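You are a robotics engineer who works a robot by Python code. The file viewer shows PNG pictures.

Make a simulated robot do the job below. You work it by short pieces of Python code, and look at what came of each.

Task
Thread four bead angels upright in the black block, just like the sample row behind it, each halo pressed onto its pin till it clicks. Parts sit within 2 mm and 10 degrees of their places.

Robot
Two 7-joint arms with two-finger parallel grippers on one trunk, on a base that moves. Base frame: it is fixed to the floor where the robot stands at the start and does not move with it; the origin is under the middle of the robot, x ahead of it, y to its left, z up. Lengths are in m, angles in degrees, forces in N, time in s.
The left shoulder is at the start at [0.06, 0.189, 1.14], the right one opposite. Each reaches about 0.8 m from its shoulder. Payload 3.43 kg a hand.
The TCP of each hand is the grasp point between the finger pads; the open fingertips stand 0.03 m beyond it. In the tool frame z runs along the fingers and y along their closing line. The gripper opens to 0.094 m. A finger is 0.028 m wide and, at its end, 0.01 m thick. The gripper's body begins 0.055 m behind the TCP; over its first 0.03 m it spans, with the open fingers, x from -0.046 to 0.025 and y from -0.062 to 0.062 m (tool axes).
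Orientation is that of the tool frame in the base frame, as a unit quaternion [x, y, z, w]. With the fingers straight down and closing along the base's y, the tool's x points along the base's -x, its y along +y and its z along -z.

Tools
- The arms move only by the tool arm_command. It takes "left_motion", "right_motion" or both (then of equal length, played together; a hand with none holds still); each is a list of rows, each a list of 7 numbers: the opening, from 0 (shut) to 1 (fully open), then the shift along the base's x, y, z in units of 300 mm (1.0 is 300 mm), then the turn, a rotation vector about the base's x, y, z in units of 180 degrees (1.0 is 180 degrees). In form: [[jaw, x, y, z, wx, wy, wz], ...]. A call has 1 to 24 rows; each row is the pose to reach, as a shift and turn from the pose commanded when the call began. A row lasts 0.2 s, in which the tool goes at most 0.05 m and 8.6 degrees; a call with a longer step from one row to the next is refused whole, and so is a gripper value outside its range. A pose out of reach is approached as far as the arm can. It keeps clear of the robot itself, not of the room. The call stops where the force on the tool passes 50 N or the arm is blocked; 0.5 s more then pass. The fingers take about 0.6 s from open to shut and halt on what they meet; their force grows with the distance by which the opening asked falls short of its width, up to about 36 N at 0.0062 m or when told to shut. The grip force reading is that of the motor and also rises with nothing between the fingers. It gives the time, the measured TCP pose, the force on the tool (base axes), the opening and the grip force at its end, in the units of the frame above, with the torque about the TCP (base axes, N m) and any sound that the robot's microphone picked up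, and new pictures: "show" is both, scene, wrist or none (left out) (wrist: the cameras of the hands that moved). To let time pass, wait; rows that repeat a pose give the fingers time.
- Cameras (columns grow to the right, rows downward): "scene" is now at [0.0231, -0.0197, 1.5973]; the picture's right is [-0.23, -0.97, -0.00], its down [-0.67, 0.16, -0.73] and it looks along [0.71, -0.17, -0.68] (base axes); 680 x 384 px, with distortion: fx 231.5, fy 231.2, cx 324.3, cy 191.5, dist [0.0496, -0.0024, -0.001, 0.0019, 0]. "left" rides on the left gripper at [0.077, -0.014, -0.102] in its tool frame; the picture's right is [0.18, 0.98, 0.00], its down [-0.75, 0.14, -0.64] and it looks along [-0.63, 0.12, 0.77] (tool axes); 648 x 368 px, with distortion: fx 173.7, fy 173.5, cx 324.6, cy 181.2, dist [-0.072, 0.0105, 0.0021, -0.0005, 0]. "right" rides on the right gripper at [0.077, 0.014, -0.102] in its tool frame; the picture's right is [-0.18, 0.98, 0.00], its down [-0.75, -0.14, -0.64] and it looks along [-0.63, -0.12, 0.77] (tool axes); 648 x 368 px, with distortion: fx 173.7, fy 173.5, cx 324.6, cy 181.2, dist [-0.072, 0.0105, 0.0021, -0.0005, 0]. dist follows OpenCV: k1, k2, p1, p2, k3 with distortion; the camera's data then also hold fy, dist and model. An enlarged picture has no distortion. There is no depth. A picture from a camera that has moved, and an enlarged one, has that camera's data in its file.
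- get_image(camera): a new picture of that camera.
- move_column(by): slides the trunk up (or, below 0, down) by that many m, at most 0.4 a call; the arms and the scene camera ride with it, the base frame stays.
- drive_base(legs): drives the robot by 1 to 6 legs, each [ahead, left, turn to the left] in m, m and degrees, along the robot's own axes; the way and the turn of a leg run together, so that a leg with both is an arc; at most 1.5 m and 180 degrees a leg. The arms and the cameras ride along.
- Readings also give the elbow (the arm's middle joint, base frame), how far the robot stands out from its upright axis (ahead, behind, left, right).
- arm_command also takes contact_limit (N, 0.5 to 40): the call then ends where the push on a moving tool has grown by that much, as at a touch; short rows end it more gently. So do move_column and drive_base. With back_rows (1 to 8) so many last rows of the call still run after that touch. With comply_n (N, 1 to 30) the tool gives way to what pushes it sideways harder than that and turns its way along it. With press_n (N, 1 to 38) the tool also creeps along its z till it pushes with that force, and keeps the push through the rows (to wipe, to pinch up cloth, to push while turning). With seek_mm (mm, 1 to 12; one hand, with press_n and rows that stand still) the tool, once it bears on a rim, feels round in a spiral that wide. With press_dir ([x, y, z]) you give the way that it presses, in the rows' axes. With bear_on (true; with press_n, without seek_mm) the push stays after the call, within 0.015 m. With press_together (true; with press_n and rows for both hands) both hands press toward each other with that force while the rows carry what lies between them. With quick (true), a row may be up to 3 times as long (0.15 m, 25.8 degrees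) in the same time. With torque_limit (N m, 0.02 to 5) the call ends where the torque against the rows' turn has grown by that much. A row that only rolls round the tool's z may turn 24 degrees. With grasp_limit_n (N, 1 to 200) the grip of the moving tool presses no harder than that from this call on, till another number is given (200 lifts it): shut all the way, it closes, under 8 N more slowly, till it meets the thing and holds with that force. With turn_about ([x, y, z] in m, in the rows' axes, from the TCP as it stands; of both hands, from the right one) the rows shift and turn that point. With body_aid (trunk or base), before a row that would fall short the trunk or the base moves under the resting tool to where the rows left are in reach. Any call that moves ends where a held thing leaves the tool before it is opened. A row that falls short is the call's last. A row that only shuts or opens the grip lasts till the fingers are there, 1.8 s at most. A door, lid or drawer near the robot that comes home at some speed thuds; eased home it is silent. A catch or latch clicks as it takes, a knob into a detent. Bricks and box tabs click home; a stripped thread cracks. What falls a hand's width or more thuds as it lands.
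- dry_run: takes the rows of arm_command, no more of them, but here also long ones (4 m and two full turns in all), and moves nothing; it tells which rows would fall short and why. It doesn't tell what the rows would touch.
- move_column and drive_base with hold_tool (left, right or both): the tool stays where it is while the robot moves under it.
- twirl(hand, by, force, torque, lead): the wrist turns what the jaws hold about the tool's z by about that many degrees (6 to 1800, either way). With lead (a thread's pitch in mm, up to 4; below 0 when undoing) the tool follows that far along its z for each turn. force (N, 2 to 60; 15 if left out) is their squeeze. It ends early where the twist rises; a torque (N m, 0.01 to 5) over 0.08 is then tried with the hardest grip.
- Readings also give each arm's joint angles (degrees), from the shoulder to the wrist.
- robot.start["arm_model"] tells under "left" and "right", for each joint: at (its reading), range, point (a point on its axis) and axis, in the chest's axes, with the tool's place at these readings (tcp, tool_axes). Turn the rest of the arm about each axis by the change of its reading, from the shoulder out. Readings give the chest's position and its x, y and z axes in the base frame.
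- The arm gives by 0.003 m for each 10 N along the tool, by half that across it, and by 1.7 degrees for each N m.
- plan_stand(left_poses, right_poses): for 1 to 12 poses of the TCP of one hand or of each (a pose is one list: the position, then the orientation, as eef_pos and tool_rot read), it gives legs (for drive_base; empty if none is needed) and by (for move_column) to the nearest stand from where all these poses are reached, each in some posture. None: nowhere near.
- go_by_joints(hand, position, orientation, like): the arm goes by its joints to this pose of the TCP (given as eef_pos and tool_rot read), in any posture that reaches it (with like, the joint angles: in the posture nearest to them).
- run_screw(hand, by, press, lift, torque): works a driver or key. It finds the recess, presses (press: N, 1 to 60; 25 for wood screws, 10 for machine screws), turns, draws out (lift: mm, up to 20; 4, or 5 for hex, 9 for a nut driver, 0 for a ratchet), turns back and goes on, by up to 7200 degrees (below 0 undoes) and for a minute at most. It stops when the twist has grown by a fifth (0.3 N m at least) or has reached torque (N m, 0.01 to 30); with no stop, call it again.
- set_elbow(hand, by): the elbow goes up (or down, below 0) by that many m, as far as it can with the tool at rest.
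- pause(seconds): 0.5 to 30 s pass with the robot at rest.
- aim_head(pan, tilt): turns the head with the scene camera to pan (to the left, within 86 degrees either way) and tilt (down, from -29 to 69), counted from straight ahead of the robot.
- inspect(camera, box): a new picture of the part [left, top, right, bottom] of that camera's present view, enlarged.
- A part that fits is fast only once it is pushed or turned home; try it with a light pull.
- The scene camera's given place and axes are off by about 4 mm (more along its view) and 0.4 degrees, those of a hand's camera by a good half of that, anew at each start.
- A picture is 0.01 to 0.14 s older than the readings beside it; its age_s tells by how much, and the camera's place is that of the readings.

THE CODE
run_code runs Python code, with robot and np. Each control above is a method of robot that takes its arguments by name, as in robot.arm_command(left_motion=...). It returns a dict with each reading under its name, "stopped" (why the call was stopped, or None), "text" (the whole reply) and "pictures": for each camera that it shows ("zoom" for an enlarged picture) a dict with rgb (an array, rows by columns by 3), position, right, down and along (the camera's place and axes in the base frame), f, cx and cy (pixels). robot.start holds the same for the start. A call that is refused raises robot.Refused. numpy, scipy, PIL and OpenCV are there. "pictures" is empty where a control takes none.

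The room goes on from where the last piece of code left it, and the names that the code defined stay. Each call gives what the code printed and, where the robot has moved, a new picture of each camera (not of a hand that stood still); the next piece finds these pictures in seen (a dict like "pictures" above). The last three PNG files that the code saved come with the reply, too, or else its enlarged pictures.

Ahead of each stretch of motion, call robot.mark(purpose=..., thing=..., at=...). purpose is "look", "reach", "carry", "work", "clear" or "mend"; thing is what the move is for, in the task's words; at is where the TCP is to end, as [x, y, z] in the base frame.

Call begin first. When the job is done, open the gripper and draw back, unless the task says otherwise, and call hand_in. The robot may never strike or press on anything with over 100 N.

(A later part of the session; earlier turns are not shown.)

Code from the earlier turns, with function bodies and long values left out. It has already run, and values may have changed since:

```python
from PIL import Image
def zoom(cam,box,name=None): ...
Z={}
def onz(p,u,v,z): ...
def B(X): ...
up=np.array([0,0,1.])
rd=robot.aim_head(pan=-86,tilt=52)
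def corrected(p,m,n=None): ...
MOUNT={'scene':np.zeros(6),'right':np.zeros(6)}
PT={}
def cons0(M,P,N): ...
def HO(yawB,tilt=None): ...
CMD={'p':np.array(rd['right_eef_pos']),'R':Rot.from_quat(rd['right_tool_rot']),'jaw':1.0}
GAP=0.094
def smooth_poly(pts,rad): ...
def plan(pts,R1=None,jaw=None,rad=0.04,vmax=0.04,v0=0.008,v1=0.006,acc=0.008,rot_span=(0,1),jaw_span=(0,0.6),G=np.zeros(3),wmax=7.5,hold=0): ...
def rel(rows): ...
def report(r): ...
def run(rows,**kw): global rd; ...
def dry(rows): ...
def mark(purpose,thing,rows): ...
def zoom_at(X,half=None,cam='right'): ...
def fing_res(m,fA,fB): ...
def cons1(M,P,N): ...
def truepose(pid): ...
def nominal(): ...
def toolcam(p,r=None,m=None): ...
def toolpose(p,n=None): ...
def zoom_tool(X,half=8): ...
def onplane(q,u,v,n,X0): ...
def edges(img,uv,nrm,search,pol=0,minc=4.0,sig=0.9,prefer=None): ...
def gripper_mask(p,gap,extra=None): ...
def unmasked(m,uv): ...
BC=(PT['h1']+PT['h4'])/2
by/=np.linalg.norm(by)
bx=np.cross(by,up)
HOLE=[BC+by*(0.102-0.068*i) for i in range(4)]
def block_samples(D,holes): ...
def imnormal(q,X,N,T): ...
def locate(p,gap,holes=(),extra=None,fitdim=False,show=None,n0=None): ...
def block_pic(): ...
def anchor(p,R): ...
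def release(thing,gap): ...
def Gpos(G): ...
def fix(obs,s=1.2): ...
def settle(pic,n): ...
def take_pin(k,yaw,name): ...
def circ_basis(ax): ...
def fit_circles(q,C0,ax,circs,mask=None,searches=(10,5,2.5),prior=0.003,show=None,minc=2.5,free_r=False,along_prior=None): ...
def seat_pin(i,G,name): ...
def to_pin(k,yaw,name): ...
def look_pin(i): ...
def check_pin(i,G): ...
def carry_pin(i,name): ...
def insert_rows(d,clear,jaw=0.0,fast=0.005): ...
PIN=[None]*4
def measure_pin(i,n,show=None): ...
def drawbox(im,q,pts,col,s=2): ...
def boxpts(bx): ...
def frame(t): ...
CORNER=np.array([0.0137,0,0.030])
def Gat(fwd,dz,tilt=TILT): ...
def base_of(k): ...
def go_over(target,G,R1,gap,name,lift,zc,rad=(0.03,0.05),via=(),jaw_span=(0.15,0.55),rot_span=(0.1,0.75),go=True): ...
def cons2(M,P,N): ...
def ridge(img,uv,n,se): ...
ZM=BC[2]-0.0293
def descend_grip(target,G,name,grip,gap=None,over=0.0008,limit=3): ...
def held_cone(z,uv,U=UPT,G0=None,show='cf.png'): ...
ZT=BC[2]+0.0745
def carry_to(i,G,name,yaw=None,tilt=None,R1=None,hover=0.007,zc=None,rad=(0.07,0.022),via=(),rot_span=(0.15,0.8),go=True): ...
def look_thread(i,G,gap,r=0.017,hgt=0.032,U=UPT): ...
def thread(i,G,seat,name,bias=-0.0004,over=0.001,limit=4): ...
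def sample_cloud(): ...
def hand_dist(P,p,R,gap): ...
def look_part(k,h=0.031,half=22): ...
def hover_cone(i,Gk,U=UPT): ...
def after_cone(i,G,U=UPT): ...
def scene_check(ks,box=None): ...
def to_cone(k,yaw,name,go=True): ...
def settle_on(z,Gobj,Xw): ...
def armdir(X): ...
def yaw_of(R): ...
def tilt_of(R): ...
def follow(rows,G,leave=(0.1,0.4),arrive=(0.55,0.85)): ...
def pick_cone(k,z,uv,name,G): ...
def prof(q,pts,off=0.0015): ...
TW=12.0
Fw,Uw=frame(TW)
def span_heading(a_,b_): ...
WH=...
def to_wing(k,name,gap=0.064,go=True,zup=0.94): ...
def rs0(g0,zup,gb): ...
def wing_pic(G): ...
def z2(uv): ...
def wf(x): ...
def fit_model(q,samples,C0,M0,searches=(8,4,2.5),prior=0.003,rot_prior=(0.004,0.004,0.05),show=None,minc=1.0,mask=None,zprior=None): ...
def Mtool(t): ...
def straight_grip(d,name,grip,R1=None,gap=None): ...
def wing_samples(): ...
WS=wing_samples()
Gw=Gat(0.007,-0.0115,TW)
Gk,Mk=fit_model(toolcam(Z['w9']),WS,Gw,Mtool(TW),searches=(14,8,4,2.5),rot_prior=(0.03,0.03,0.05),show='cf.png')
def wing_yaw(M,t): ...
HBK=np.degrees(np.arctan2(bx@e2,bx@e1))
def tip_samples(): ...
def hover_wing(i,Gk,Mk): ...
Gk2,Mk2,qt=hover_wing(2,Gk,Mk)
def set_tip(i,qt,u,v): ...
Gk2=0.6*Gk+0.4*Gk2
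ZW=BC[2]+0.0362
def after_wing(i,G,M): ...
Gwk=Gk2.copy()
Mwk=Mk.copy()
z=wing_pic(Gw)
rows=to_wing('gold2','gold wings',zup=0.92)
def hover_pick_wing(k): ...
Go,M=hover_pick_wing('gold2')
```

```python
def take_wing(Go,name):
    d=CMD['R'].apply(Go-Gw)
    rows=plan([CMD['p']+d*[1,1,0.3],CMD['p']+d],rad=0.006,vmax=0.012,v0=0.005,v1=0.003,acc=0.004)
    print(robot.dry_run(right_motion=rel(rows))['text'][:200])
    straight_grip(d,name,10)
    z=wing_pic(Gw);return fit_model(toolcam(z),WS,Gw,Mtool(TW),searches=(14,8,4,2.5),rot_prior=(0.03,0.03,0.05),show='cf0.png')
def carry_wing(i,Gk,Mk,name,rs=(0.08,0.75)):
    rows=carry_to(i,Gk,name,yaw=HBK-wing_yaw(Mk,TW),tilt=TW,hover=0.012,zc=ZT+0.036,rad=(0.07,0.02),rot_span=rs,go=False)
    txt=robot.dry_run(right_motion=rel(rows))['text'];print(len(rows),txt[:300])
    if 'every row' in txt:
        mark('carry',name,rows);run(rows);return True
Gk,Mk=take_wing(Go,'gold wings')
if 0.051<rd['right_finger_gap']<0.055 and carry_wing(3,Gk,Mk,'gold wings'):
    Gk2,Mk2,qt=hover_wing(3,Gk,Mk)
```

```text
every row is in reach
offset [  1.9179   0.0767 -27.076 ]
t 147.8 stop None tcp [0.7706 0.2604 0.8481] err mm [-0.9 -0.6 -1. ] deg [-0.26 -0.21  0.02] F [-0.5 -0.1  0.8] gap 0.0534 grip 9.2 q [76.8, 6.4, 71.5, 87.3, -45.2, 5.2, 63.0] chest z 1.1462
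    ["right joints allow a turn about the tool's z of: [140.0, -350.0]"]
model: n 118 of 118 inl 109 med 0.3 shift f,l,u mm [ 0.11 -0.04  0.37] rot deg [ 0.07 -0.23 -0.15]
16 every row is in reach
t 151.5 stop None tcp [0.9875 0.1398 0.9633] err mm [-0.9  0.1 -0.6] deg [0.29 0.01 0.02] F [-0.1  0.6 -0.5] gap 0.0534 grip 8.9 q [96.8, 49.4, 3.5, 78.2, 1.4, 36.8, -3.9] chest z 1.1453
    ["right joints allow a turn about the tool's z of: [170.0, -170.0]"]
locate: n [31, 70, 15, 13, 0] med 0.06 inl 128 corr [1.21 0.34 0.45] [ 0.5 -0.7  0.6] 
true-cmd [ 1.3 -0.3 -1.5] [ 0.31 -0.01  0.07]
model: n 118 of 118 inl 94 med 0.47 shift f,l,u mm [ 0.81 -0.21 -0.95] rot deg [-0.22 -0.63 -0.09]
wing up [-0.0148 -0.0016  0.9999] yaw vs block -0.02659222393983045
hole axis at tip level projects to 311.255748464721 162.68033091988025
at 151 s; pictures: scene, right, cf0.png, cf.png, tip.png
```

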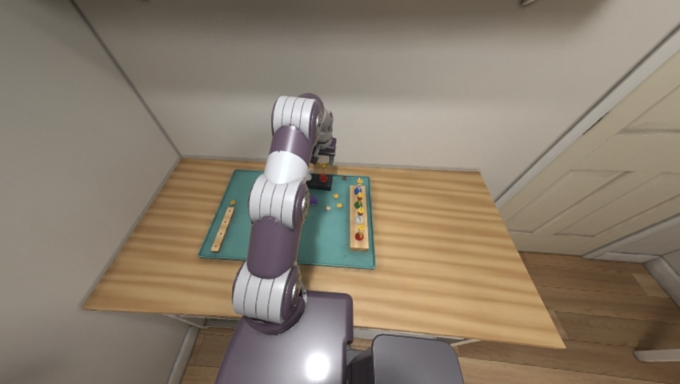

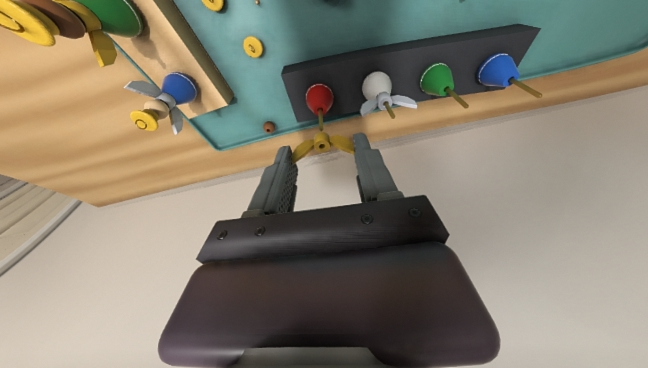

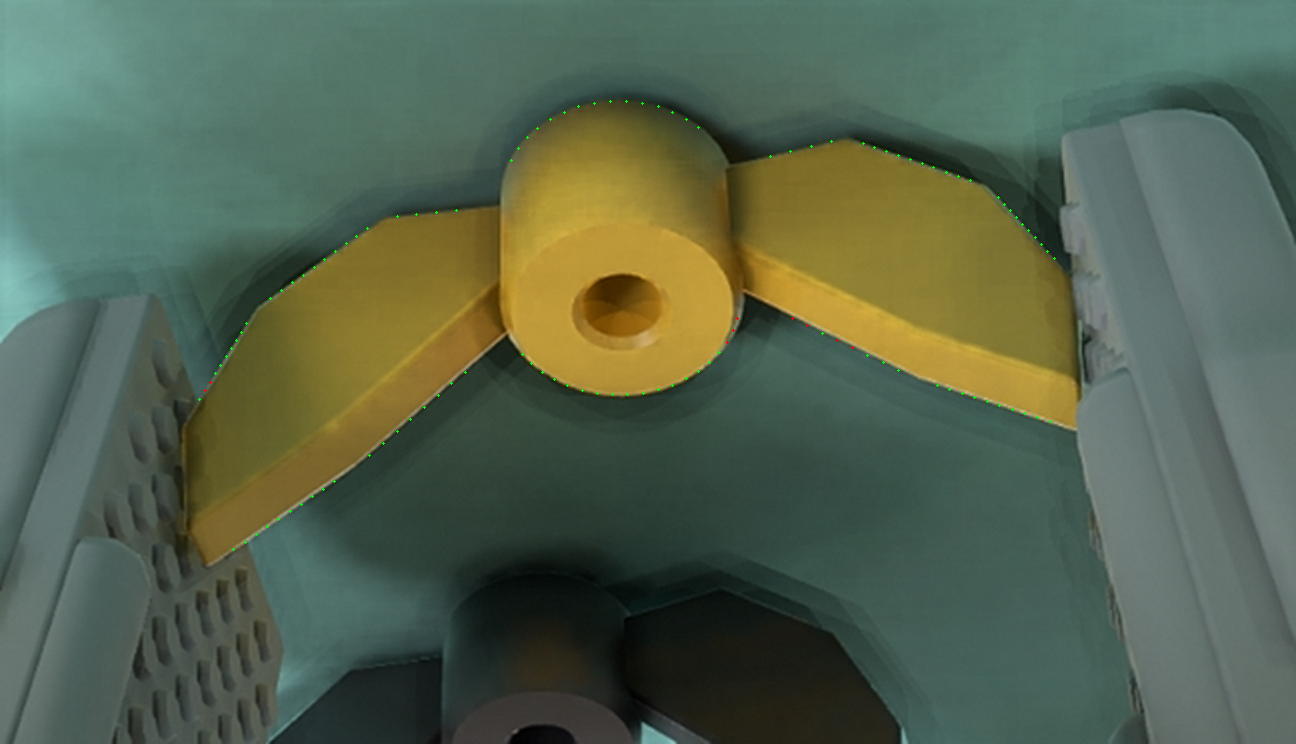

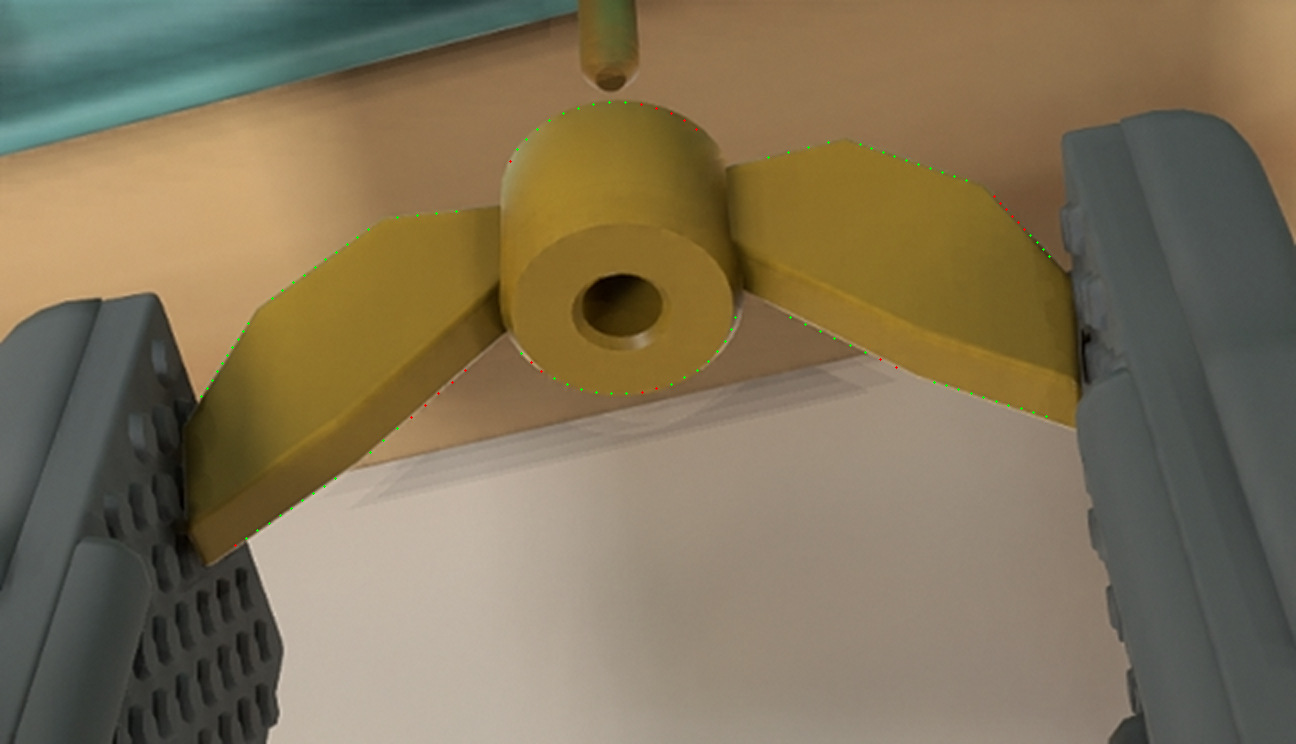

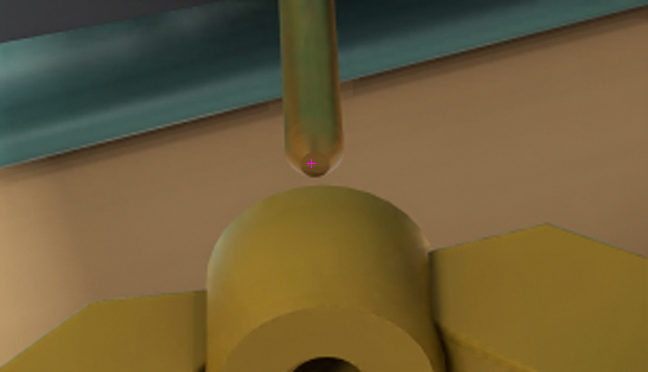

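```python
set_tip(3,qt,314.5,166)
Gk2=0.7*Gk+0.3*Gk2
thread(3,Gk2,ZW,'gold wings',bias=-0.0005,over=-0.0003,limit=3)
e=after_wing(3,Gk2,Mk)
Z['x5']=zoom('right',[335,105,440,175])
Image.fromarray(Z['x5']['rgb']).save('x5.png')
```

```text
tip rel hole [ 0.3139  0.1401 74.5   ]
13 rows [ -1.7668   0.3066 -48.2149]
t 154.4 stop None tcp [0.9856 0.1396 0.9149] err mm [-2.3 -0.   0.7] deg [-0.02  0.01 -0.05] F [-0.1 -0.5 -0.9] gap 0.0534 grip 9.1 q [96.8, 53.7, 5.9, 77.2, 1.6, 31.2, -4.1] chest z 1.1453
    ["right joints allow a turn about the tool's z of: [170.0, -170.0]"]
locate: n [30, 70, 11, 6, 0] med 0.04 inl 116 corr [ 0.71  0.31 -0.63] [-0.3 -0.4 -0.1] 
true-cmd [0.6 0.3 0.4] [ 0.01 -0.06  0.03]
model: n 116 of 118 inl 103 med 0.39 shift f,l,u mm [ 0.29  0.04 -0.53] rot deg [0.5  0.03 0.29]
wing up [-0.0052 -0.0152  0.9999] yaw vs block 0.3888188929064667 wing - hole [ 0.7345  0.4441 36.3998]
at 154 s; pictures: scene, right, cf.png, x5.png
```

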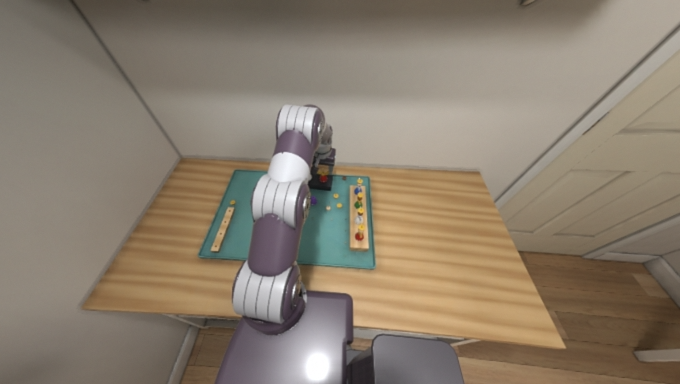

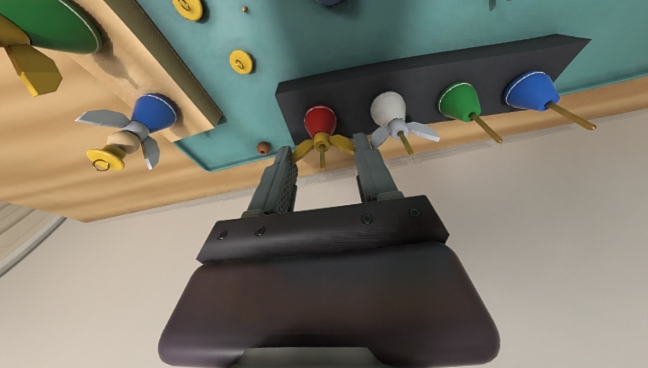

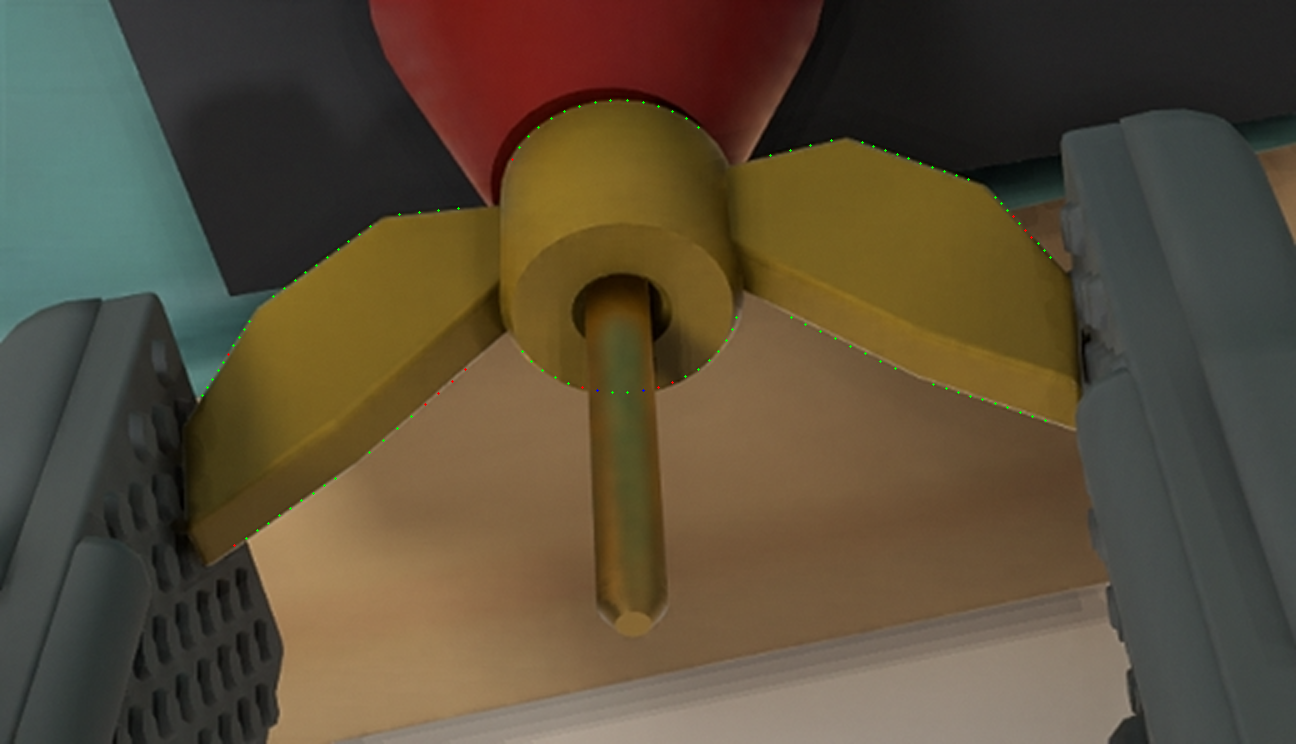

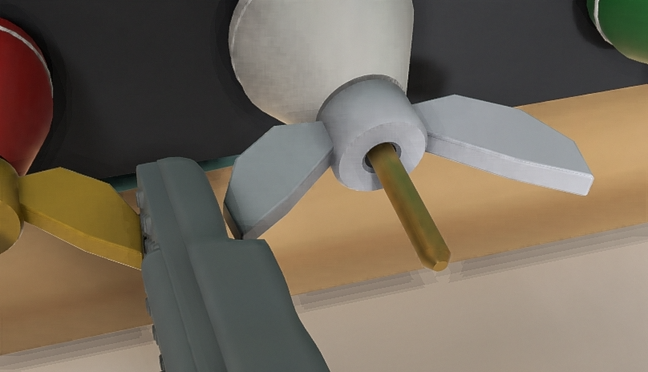

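```python
def release_wing(name,shift=0.0):
    rows=[(0.0576/GAP,CMD['p']+shift*by,CMD['R'])];mark('clear',name,rows);run(rows)
def check_wings(idx,n,show=None):
    out={}
    for i in idx:
        C0=np.r_[HOLE[i][:2],BC[2]+0.036]
        z=zoom_at([C0+0.03*by+0.027*up,C0-0.03*by+0.027*up,C0-0.008*bx],4);q=corrected(z,MOUNT['right'],n)
        C,M=fit_model(q,WS,C0,np.array([bx,by,up]).T,searches=(14,8,4,2.5),rot_prior=(0.01,0.01,0.15),zprior=0.0004,show=show and show%i,mask=gripper_mask(z,rd['right_finger_gap']))
        print('  wing',i,'offset',np.round(B(C-HOLE[i])*1000,1),'yaw',round(np.degrees(np.arctan2(M[:,0]@by,M[:,0]@bx)),1))
release_wing('gold wings',-0.0004)
n=look_thread(3,Gk2,0.058,r=0.028,hgt=0.028);check_wings([2,3],n)
def to_wing(k,name,gap=0.064,go=True,zup=0.925):
    gb=base_of(k);g0=Gpos(Gw);L=(zup-g0[2])+np.linalg.norm((gb-g0)[:2])+0.04;s0=(0.91-g0[2])/L
    rows=plan([np.r_[g0[:2],zup],np.r_[gb[:2],0.905],gb+0.027*up],HO(WH[k],TW),jaw=gap/GAP,G=Gw,rad=[0.028,0.05],vmax=0.036,v0=0.006,v1=0.004,acc=0.006,rot_span=(s0,0.85),jaw_span=(s0+0.08,s0+0.12))
    if go: mark('reach',name,rows); run(rows)
    return rows
rows=to_wing('gold1','gold wings',go=False);dry(rows+[(0.6,rows[-1][1]-0.027*up,rows[-1][2])])
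def block_cloud():
    P=[]
    for i in range(4):
        h=np.r_[HOLE[i][:2],0]
        P+=[h+z_*up for z_ in np.linspace(0.87,ZT,6)]
        for sg in(1,-1): P+=[h+sg*0.026*by+0.897*up,h+sg*0.027*by+0.888*up,h+sg*0.017*by+0.89*up]
        for t in np.linspace(0,6.28,8,endpoint=False): P.append(h+0.016*(np.cos(t)*bx+np.sin(t)*by)+0.843*up)
    P+=[BC-0.032*bx+t*by for t in np.linspace(-0.14,0.14,40)]
    return np.array(P)
BCL=block_cloud()
for j,p_,R_ in rows+[(rows[-1][0],rows[-1][1]-0.027*up,rows[-1][2])]: print(round(j*GAP,4),B(p_+R_.apply(CORNER)),round(yaw_of(R_)),min(hand_dist(BCL,p_,R_,j*GAP).values()))
```

```text
t 155.0 stop None tcp [0.9868 0.1387 0.9157] err mm [-1.7 -0.8  1.1] deg [-0.1  -0.29  0.03] F [ 0.4 -0.   0.3] gap 0.0582 grip 0.0 q [97.0, 53.3, 6.2, 77.7, 1.9, 30.4, -4.5] chest z 1.1453
    ["right joints allow a turn about the tool's z of: [170.0, -170.0]"]
locate: n [31, 70, 11, 5, 0] med 0.06 inl 117 corr [0.97 0.01 0.29] [-0.5 -1.   0.7] 
true-cmd [-0.4 -0.6  0.3] [-0.05 -0.51 -0.05]
model: n 93 of 118 inl 79 med 0.37 shift f,l,u mm [-0.04 -0.05  0.65] rot deg [ 0.12 -0.26  0.14]
  wing 2 offset [-0.  -0.  36.7] yaw 0.1
model: n 116 of 118 inl 94 med 0.53 shift f,l,u mm [0.62 0.4  0.23] rot deg [0.3  0.14 0.4 ]
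  wing 3 offset [ 0.6  0.4 36.2] yaw 0.4
16 rows; every row is in reach
0.0576 [0.9813 0.1396 0.8909] -4 2.3
0.0576 [0.9813 0.1396 0.9044] -4 9.2
0.0576 [0.98   0.142  0.9228] -4 26.9
0.0593 [0.971  0.1602 0.9335] -9 29.3
0.064 [0.9598 0.183  0.931 ] -16 27.6
0.064 [0.9505 0.2024 0.9286] -23 30.0
0.064 [0.9419 0.2206 0.9264] -30 37.1
0.064 [0.9336 0.2383 0.9242] -37 33.4
0.064 [0.925  0.2567 0.9219] -44 31.2
0.064 [0.9159 0.276  0.9159] -51 34.6
0.064 [0.9079 0.2932 0.899 ] -58 42.6
0.064 [0.905  0.2996 0.8781] -60 40.1
0.064 [0.9047 0.3003 0.8613] -60 35.2
0.064 [0.9047 0.3003 0.8496] -60 24.7
0.064 [0.9047 0.3003 0.8433] -60 19.3
0.064 [0.9047 0.3003 0.8163] -60 10.1
at 155 s; pictures: scene, right, 371_zoom.png, 373_zoom.png, 375_zoom.png
```

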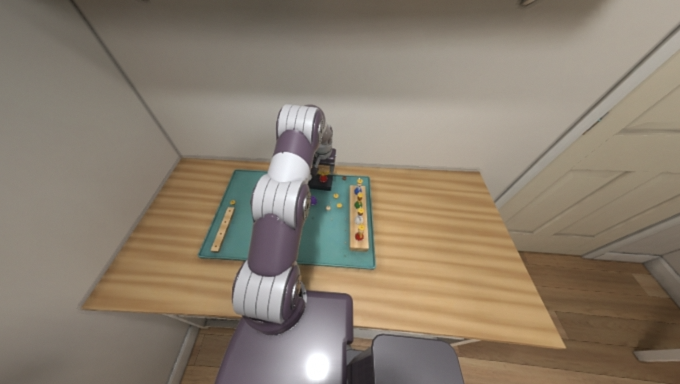

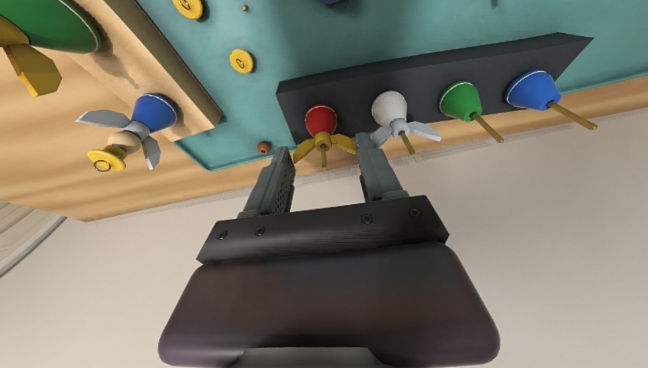

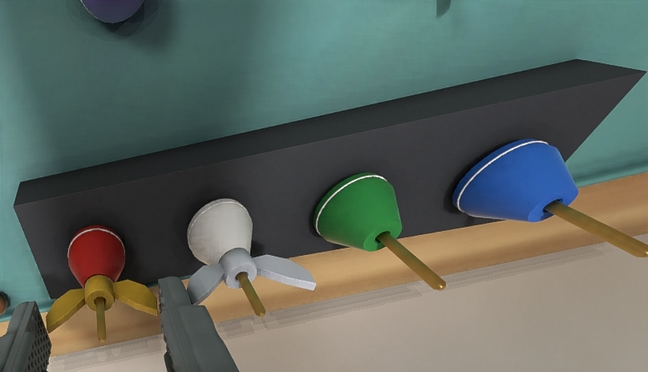

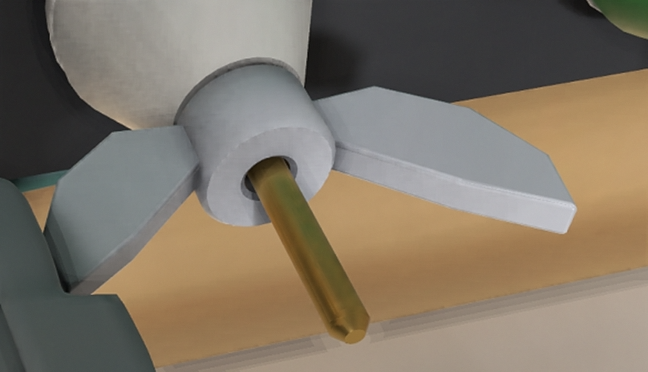

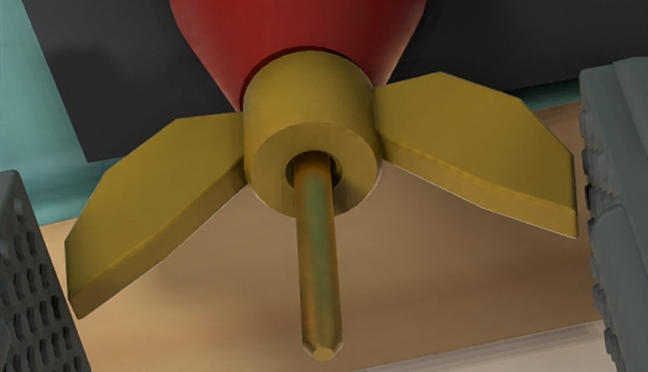

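```python
rows=to_wing('gold1','gold wings',zup=0.928)
Go,M=hover_pick_wing('gold1')
print(hand_dist(BCL,CMD['p']+CMD['R'].apply(Go-Gw),CMD['R'],0.064))
d1=np.array([np.r_[PT['dark1'][:2],ZM+0.008]]);print('dark head centre',hand_dist(d1,CMD['p']+CMD['R'].apply(Go-Gw),CMD['R'],0.064))
```

```text
t 158.6 stop None tcp [0.9058 0.2946 0.8756] err mm [-2.4  0.6  0.1] deg [0.3  0.41 0.28] F [-0.4  0.1 -0.4] gap 0.0643 grip 0.1 q [73.3, 49.3, 14.7, 83.7, -21.8, 31.7, 95.4] chest z 1.1453
    ["right joints allow a turn about the tool's z of: [70.0, -270.0]"]
model: n 118 of 118 inl 102 med 0.26 shift f,l,u mm [ 0.63 -1.26  0.17] rot deg [0.65 0.12 0.58]
pic pose vs part [ 0.8  1.2 -0.2] true-cmd [-0.2  1.8  0.1] [0.32 0.45 0.19]
offset [  0.5783  -2.0327 -26.5344] yaw 0.5835268966171169
{'body': np.float64(31.5), 'cam': np.float64(113.3), 'arm': np.float64(104.9), 'ring': np.float64(79.6), 'fing': np.float64(10.1)}
dark head centre {'body': np.float64(87.8), 'cam': np.float64(137.6), 'arm': np.float64(144.4), 'ring': np.float64(133.6), 'fing': np.float64(10.6)}
at 159 s; pictures: scene, right, cf.png
```

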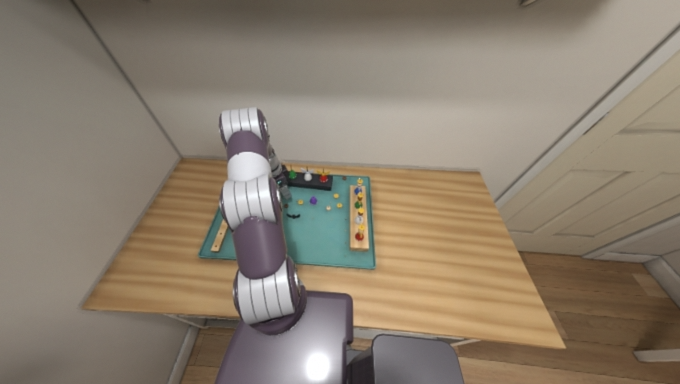

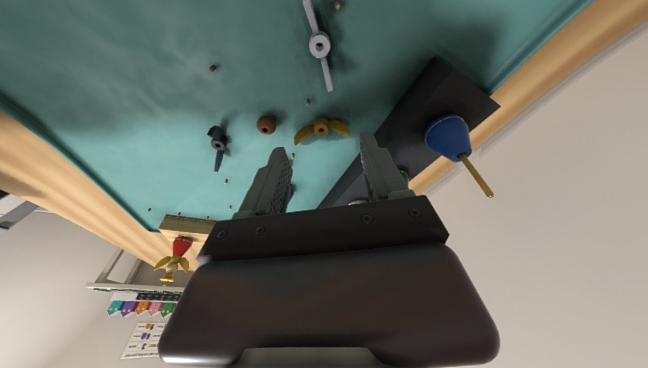

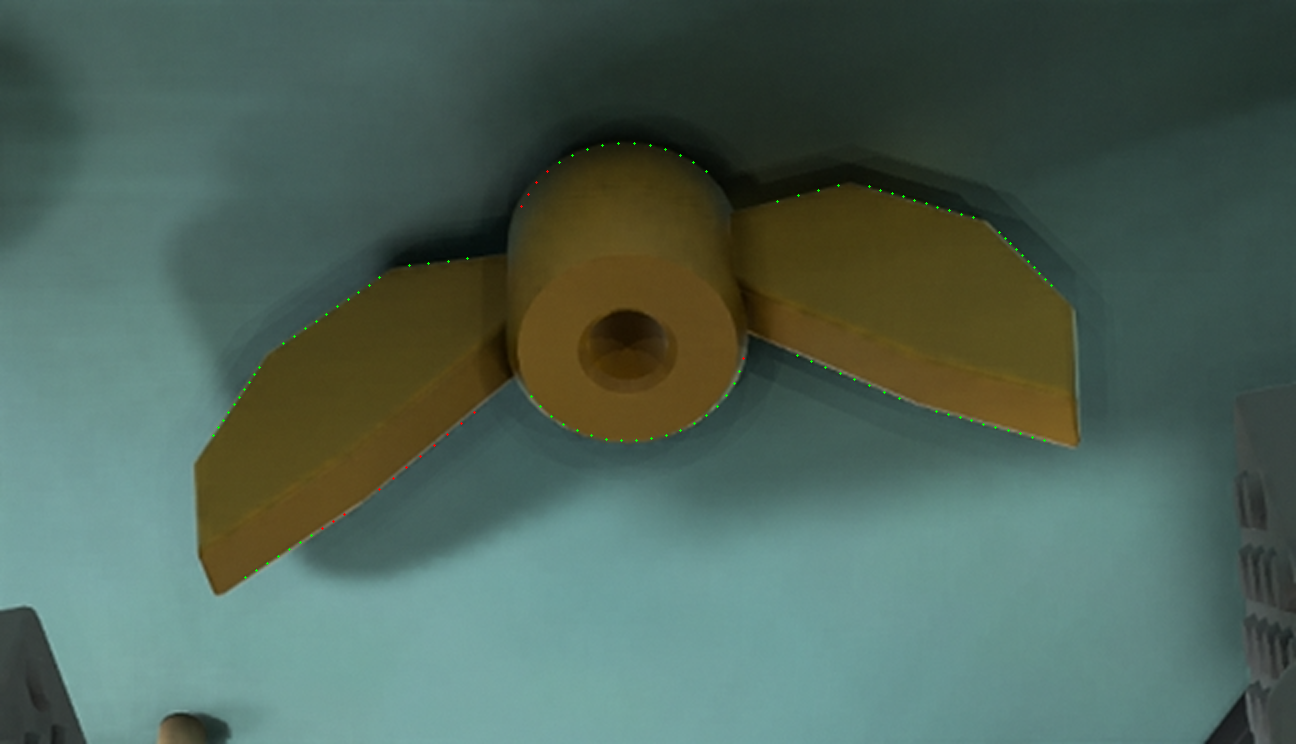

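```python
Gw2=Gat(0.006,-0.012,TW)
d=CMD['R'].apply(Go-Gw2);g0=CMD['p'].copy()
rows=plan([g0+d*[1,1,0.3],g0+d],rad=0.006,vmax=0.012,v0=0.005,v1=0.003,acc=0.004)
rows=[(0.0608/GAP,p_,R_) for j,p_,R_ in rows];rows.append((0.0,rows[-1][1],rows[-1][2]))
mark('reach','gold wings',rows);run(rows,grasp_limit_n=10)
z=wing_pic(Gw);Gk,Mk=fit_model(toolcam(z),WS,Gw2,Mtool(TW),searches=(14,8,4,2.5),rot_prior=(0.03,0.03,0.05),show='cf0.png')
if 0.051<rd['right_finger_gap']<0.055:
    rows=carry_to(1,Gk,'gold wings',yaw=HBK-wing_yaw(Mk,TW),tilt=TW,hover=0.012,zc=ZT+0.034,rad=(0.05,0.02),rot_span=(0.12,0.85),go=False);dry(rows)
    for j,p_,R_ in rows: print(B(p_+R_.apply(Gk)),round(yaw_of(R_)),min(hand_dist(BCL,p_,R_,0.054).values()))
```

```text
t 160.5 stop None tcp [0.9087 0.2919 0.8492] err mm [-0.4 -1.1 -0.3] deg [-0.22  0.02 -0.09] F [-0.3 -0.   0.6] gap 0.0533 grip 9.3 q [73.6, 52.7, 15.9, 81.4, -23.7, 29.6, 97.2] chest z 1.1453
    ["right joints allow a turn about the tool's z of: [70.0, -270.0]"]
model: n 117 of 118 inl 100 med 0.34 shift f,l,u mm [ 0.63 -0.04  0.27] rot deg [ 0.29 -0.65  0.34]
14 rows; every row is in reach
[0.9084 0.2936 0.8139] -60 15.8
[0.9084 0.2936 0.8273] -60 18.8
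[0.9084 0.2936 0.846 ] -57 33.3
[0.9084 0.2936 0.8681] -51 46.5
[0.9084 0.2936 0.8871] -44 50.8
[0.9091 0.2935 0.9042] -37 57.6
[0.9134 0.2926 0.9201] -30 64.9
[0.9233 0.2906 0.9335] -23 67.4
[0.9394 0.2873 0.941 ] -16 65.0
[0.9605 0.283  0.9426] -9 59.9
[0.9812 0.2787 0.9425] -5 55.5
[0.9948 0.276  0.9359] -5 48.3
[0.9982 0.2753 0.926 ] -5 40.3
[0.9984 0.2752 0.9206] -5 35.9
at 161 s; pictures: scene, right, cf0.png
```

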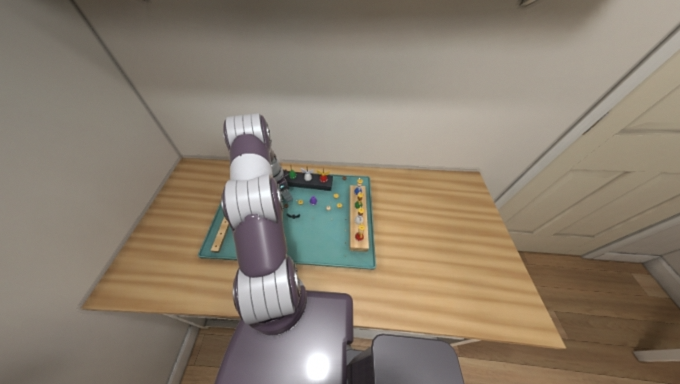

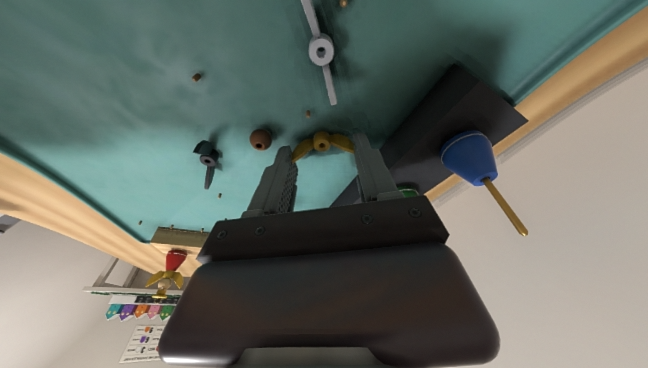

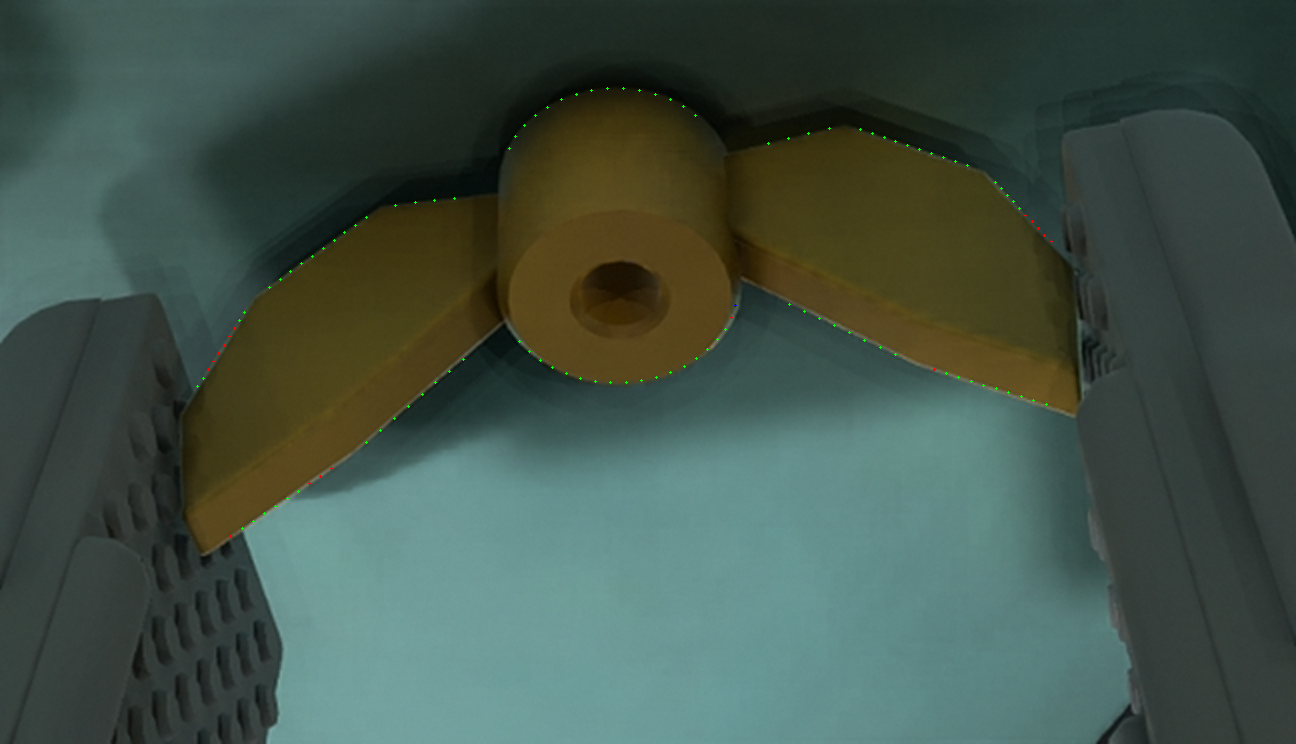

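```python
mark('carry','gold wings',rows);run(rows)
Gk2,Mk2,qt=hover_wing(1,Gk,Mk)
```

```text
t 163.9 stop None tcp [0.9973 0.2749 0.9659] err mm [-1.6 -0.3  1.4] deg [ 0.08 -0.28 -0.46] F [ 0.2 -0.5 -0.4] gap 0.0533 grip 9.7 q [81.2, 50.4, 5.0, 73.2, -4.3, 39.6, 16.9] chest z 1.1453
    ["right joints allow a turn about the tool's z of: [150.0, -190.0]"]
locate: n [26, 59, 19, 17, 0] med 0.03 inl 118 corr [ 0.86  0.72 -0.4 ] [ 1.4 -0.2 -0.1] 
true-cmd [ 0.4 -0.3  0.1] [ 0.19 -0.13 -0.53]
model: n 118 of 118 inl 100 med 0.37 shift f,l,u mm [ 0.51 -0.09 -0.61] rot deg [-0.5  -0.16 -0.7 ]
wing up [-0.016   0.0017  0.9999] yaw vs block -1.2273244072906029
hole axis at tip level projects to 313.3073650396136 189.27131824039748
at 164 s; pictures: scene, right, cf.png, tip.png
```

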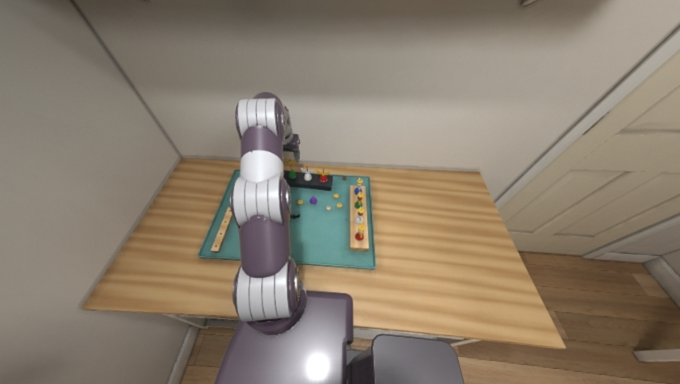

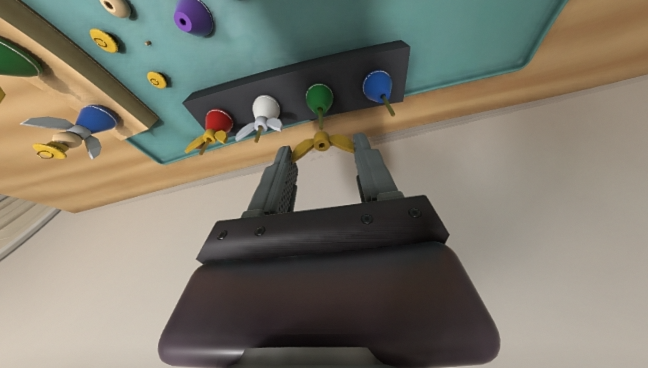

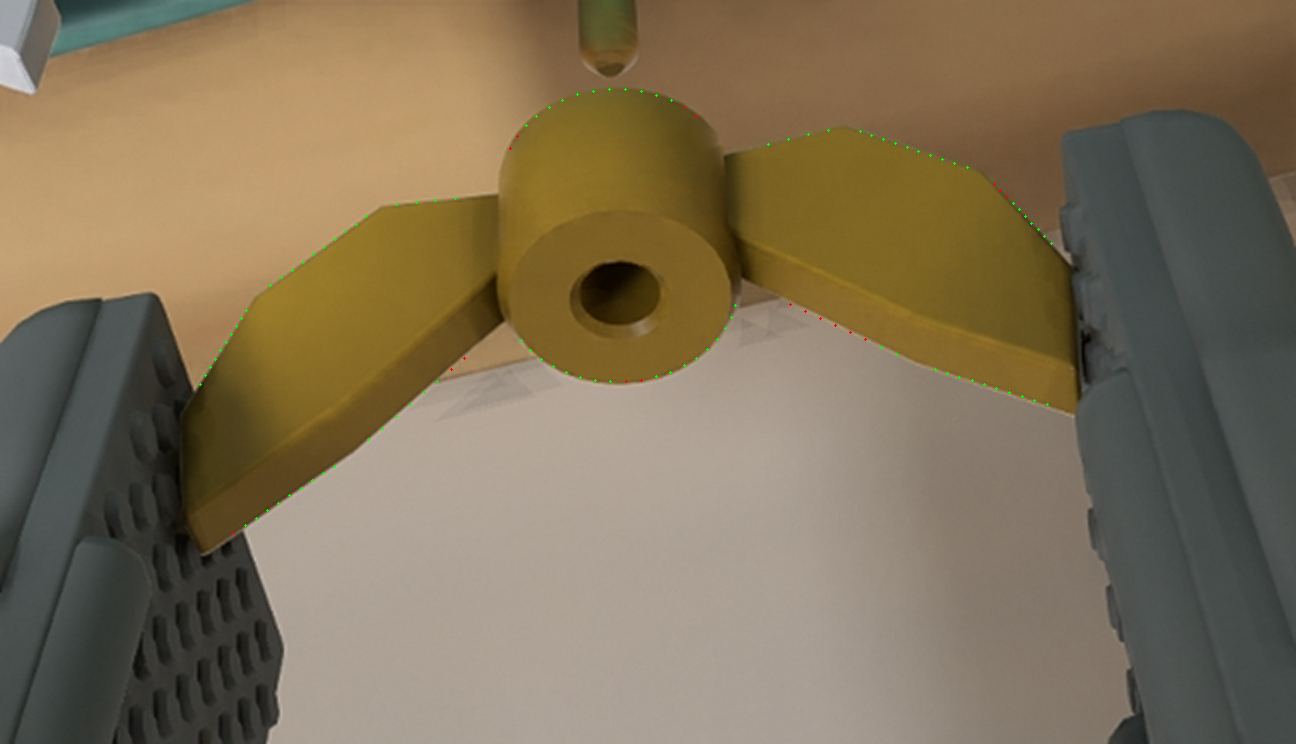

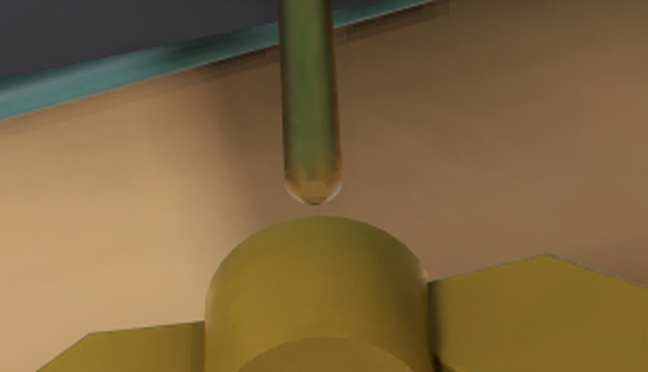

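```python
set_tip(1,qt,314.5,193.5)
Gk2=0.7*Gk+0.3*Gk2
thread(1,Gk2,ZW,'gold wings',bias=-0.0008,over=-0.0003,limit=3)
e=after_wing(1,Gk2,Mk)
if e[2]<38.5 and not rd['stopped']:
    release_wing('gold wings',0.0004)
    n=look_thread(1,Gk2,0.058,r=0.028,hgt=0.028);check_wings([1,2,3],n)
```

```text
tip rel hole [ 0.3463 -0.0173 74.5   ]
13 rows [ -1.1499   0.1922 -49.8982]
t 166.8 stop None tcp [0.9968 0.2733 0.9166] err mm [-1.3 -1.8  1.9] deg [-0.07  0.09  0.54] F [-0.3 -0.   0.6] gap 0.0533 grip 9.2 q [81.2, 54.9, 7.3, 72.0, -4.8, 34.0, 17.0] chest z 1.1453
    ["right joints allow a turn about the tool's z of: [150.0, -190.0]"]
locate: n [20, 66, 20, 17, 0] med 0.06 inl 117 corr [ 1.79  0.29 -0.17] [ 0.3 -1.1 -0.1] 
true-cmd [ 0.1 -0.4  0.4] [-0.11 -0.02  0.47]
model: n 114 of 118 inl 99 med 0.36 shift f,l,u mm [ 0.16  0.02 -0.36] rot deg [0.54 0.45 0.26]
wing up [-0.007  -0.0156  0.9999] yaw vs block 0.21521924347402863 wing - hole [-0.2058 -0.4798 36.5482]
t 167.4 stop None tcp [0.9969 0.2736 0.9163] err mm [-1.4 -1.6  1.2] deg [-0.08  0.09  0.05] F [-0.3 -0.1  0.6] gap 0.058 grip 0.0 q [81.2, 54.9, 7.3, 71.9, -4.8, 34.1, 17.1] chest z 1.1453
    ["right joints allow a turn about the tool's z of: [150.0, -190.0]"]
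locate: n [18, 66, 20, 17, 0] med 0.06 inl 117 corr [ 1.92 -0.1  -0.77] [ 0.6 -1.1 -0.4] 
true-cmd [ 0.  -0.6 -0.9] [-0.03  0.06 -0.01]
model: n 114 of 118 inl 97 med 0.49 shift f,l,u mm [ 1.18  0.43 -0.23] rot deg [0.32 0.27 0.29]
  wing 1 offset [ 1.2  0.3 35.8] yaw 0.3
model: n 79 of 118 inl 61 med 0.43 shift f,l,u mm [-1.1   0.3   1.89] rot deg [ 1.62 -0.16  1.67]
  wing 2 offset [-1.1  0.4 37.9] yaw 1.7
model: n 96 of 118 inl 84 med 0.35 shift f,l,u mm [ 0.93 -1.52 -0.02] rot deg [-1.02 -0.03  0.07]
  wing 3 offset [ 0.8 -1.6 36. ] yaw 0.1
at 167 s; pictures: scene, right, cf.png
```

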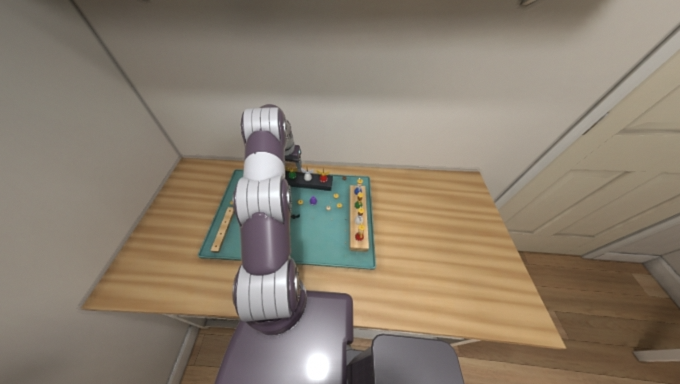

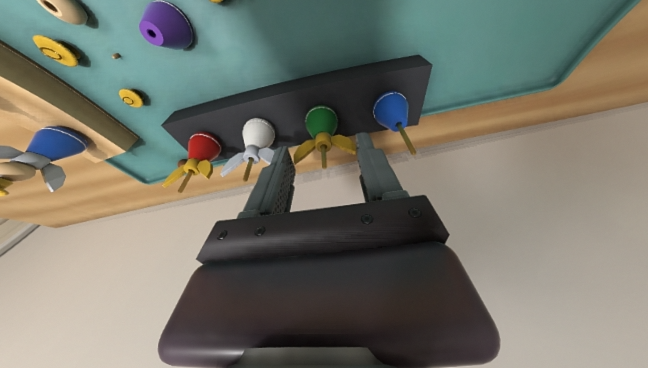

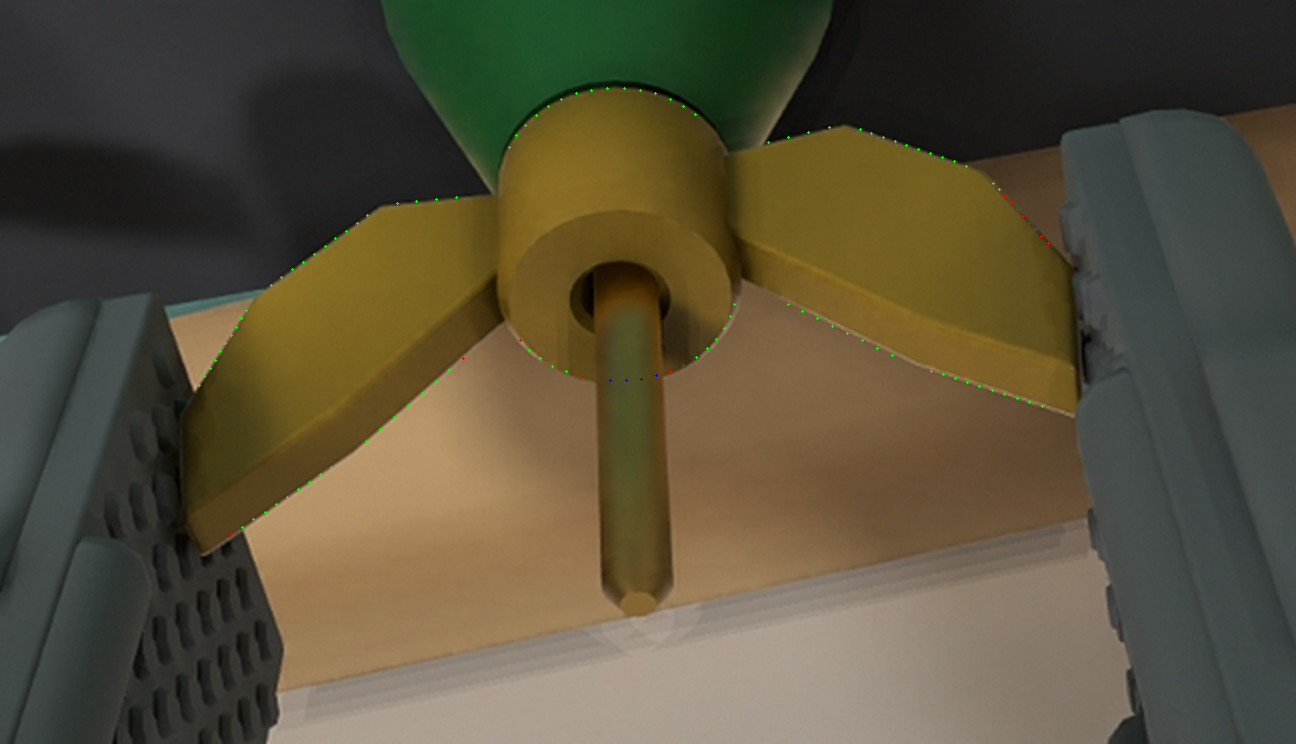

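```python
CMD['p']=CMD['p']-0.0006*by
rows=to_wing('silver1','silver wings',zup=0.928,go=False)
rows=[(j,p_+0.0006*by*(1 if k<3 else 0),R_) for k,(j,p_,R_) in enumerate(rows)]
dry(rows+[(0.6,rows[-1][1]-0.027*up,rows[-1][2])]);print([min(hand_dist(BCL,p_,R_,j*GAP).values()) for j,p_,R_ in rows])
mark('reach','silver wings',rows);run(rows)
Go,M=hover_pick_wing('silver1')
```

```text
14 rows; every row is in reach
[np.float64(1.5), np.float64(7.9), np.float64(26.0), np.float64(36.3), np.float64(32.2), np.float64(36.6), np.float64(50.4), np.float64(63.7), np.float64(71.9), np.float64(65.8), np.float64(54.9), np.float64(48.9), np.float64(46.5)]
t 170.8 stop None tcp [0.8822 0.3626 0.8762] err mm [-2.6  2.7  0.7] deg [-0.02 -0.02 -0.13] F [ 0.5 -1.  -0.4] gap 0.0641 grip 0.0 q [70.8, 42.8, 19.6, 91.3, 12.6, 14.9, -28.0] chest z 1.1453
    ["right joints allow a turn about the tool's z of: [200.0, -140.0]"]
model: n 118 of 118 inl 113 med 0.28 shift f,l,u mm [-0.06 -1.73 -0.35] rot deg [-0.1   0.16  0.2 ]
pic pose vs part [-1.   1.4  0.3] true-cmd [-2.9  2.3  0.5] [-0.08 -0.16 -0.31]
offset [  2.7309  -2.2345 -26.9108] yaw 0.19837575160683057
at 171 s; pictures: scene, right, cf.png
```

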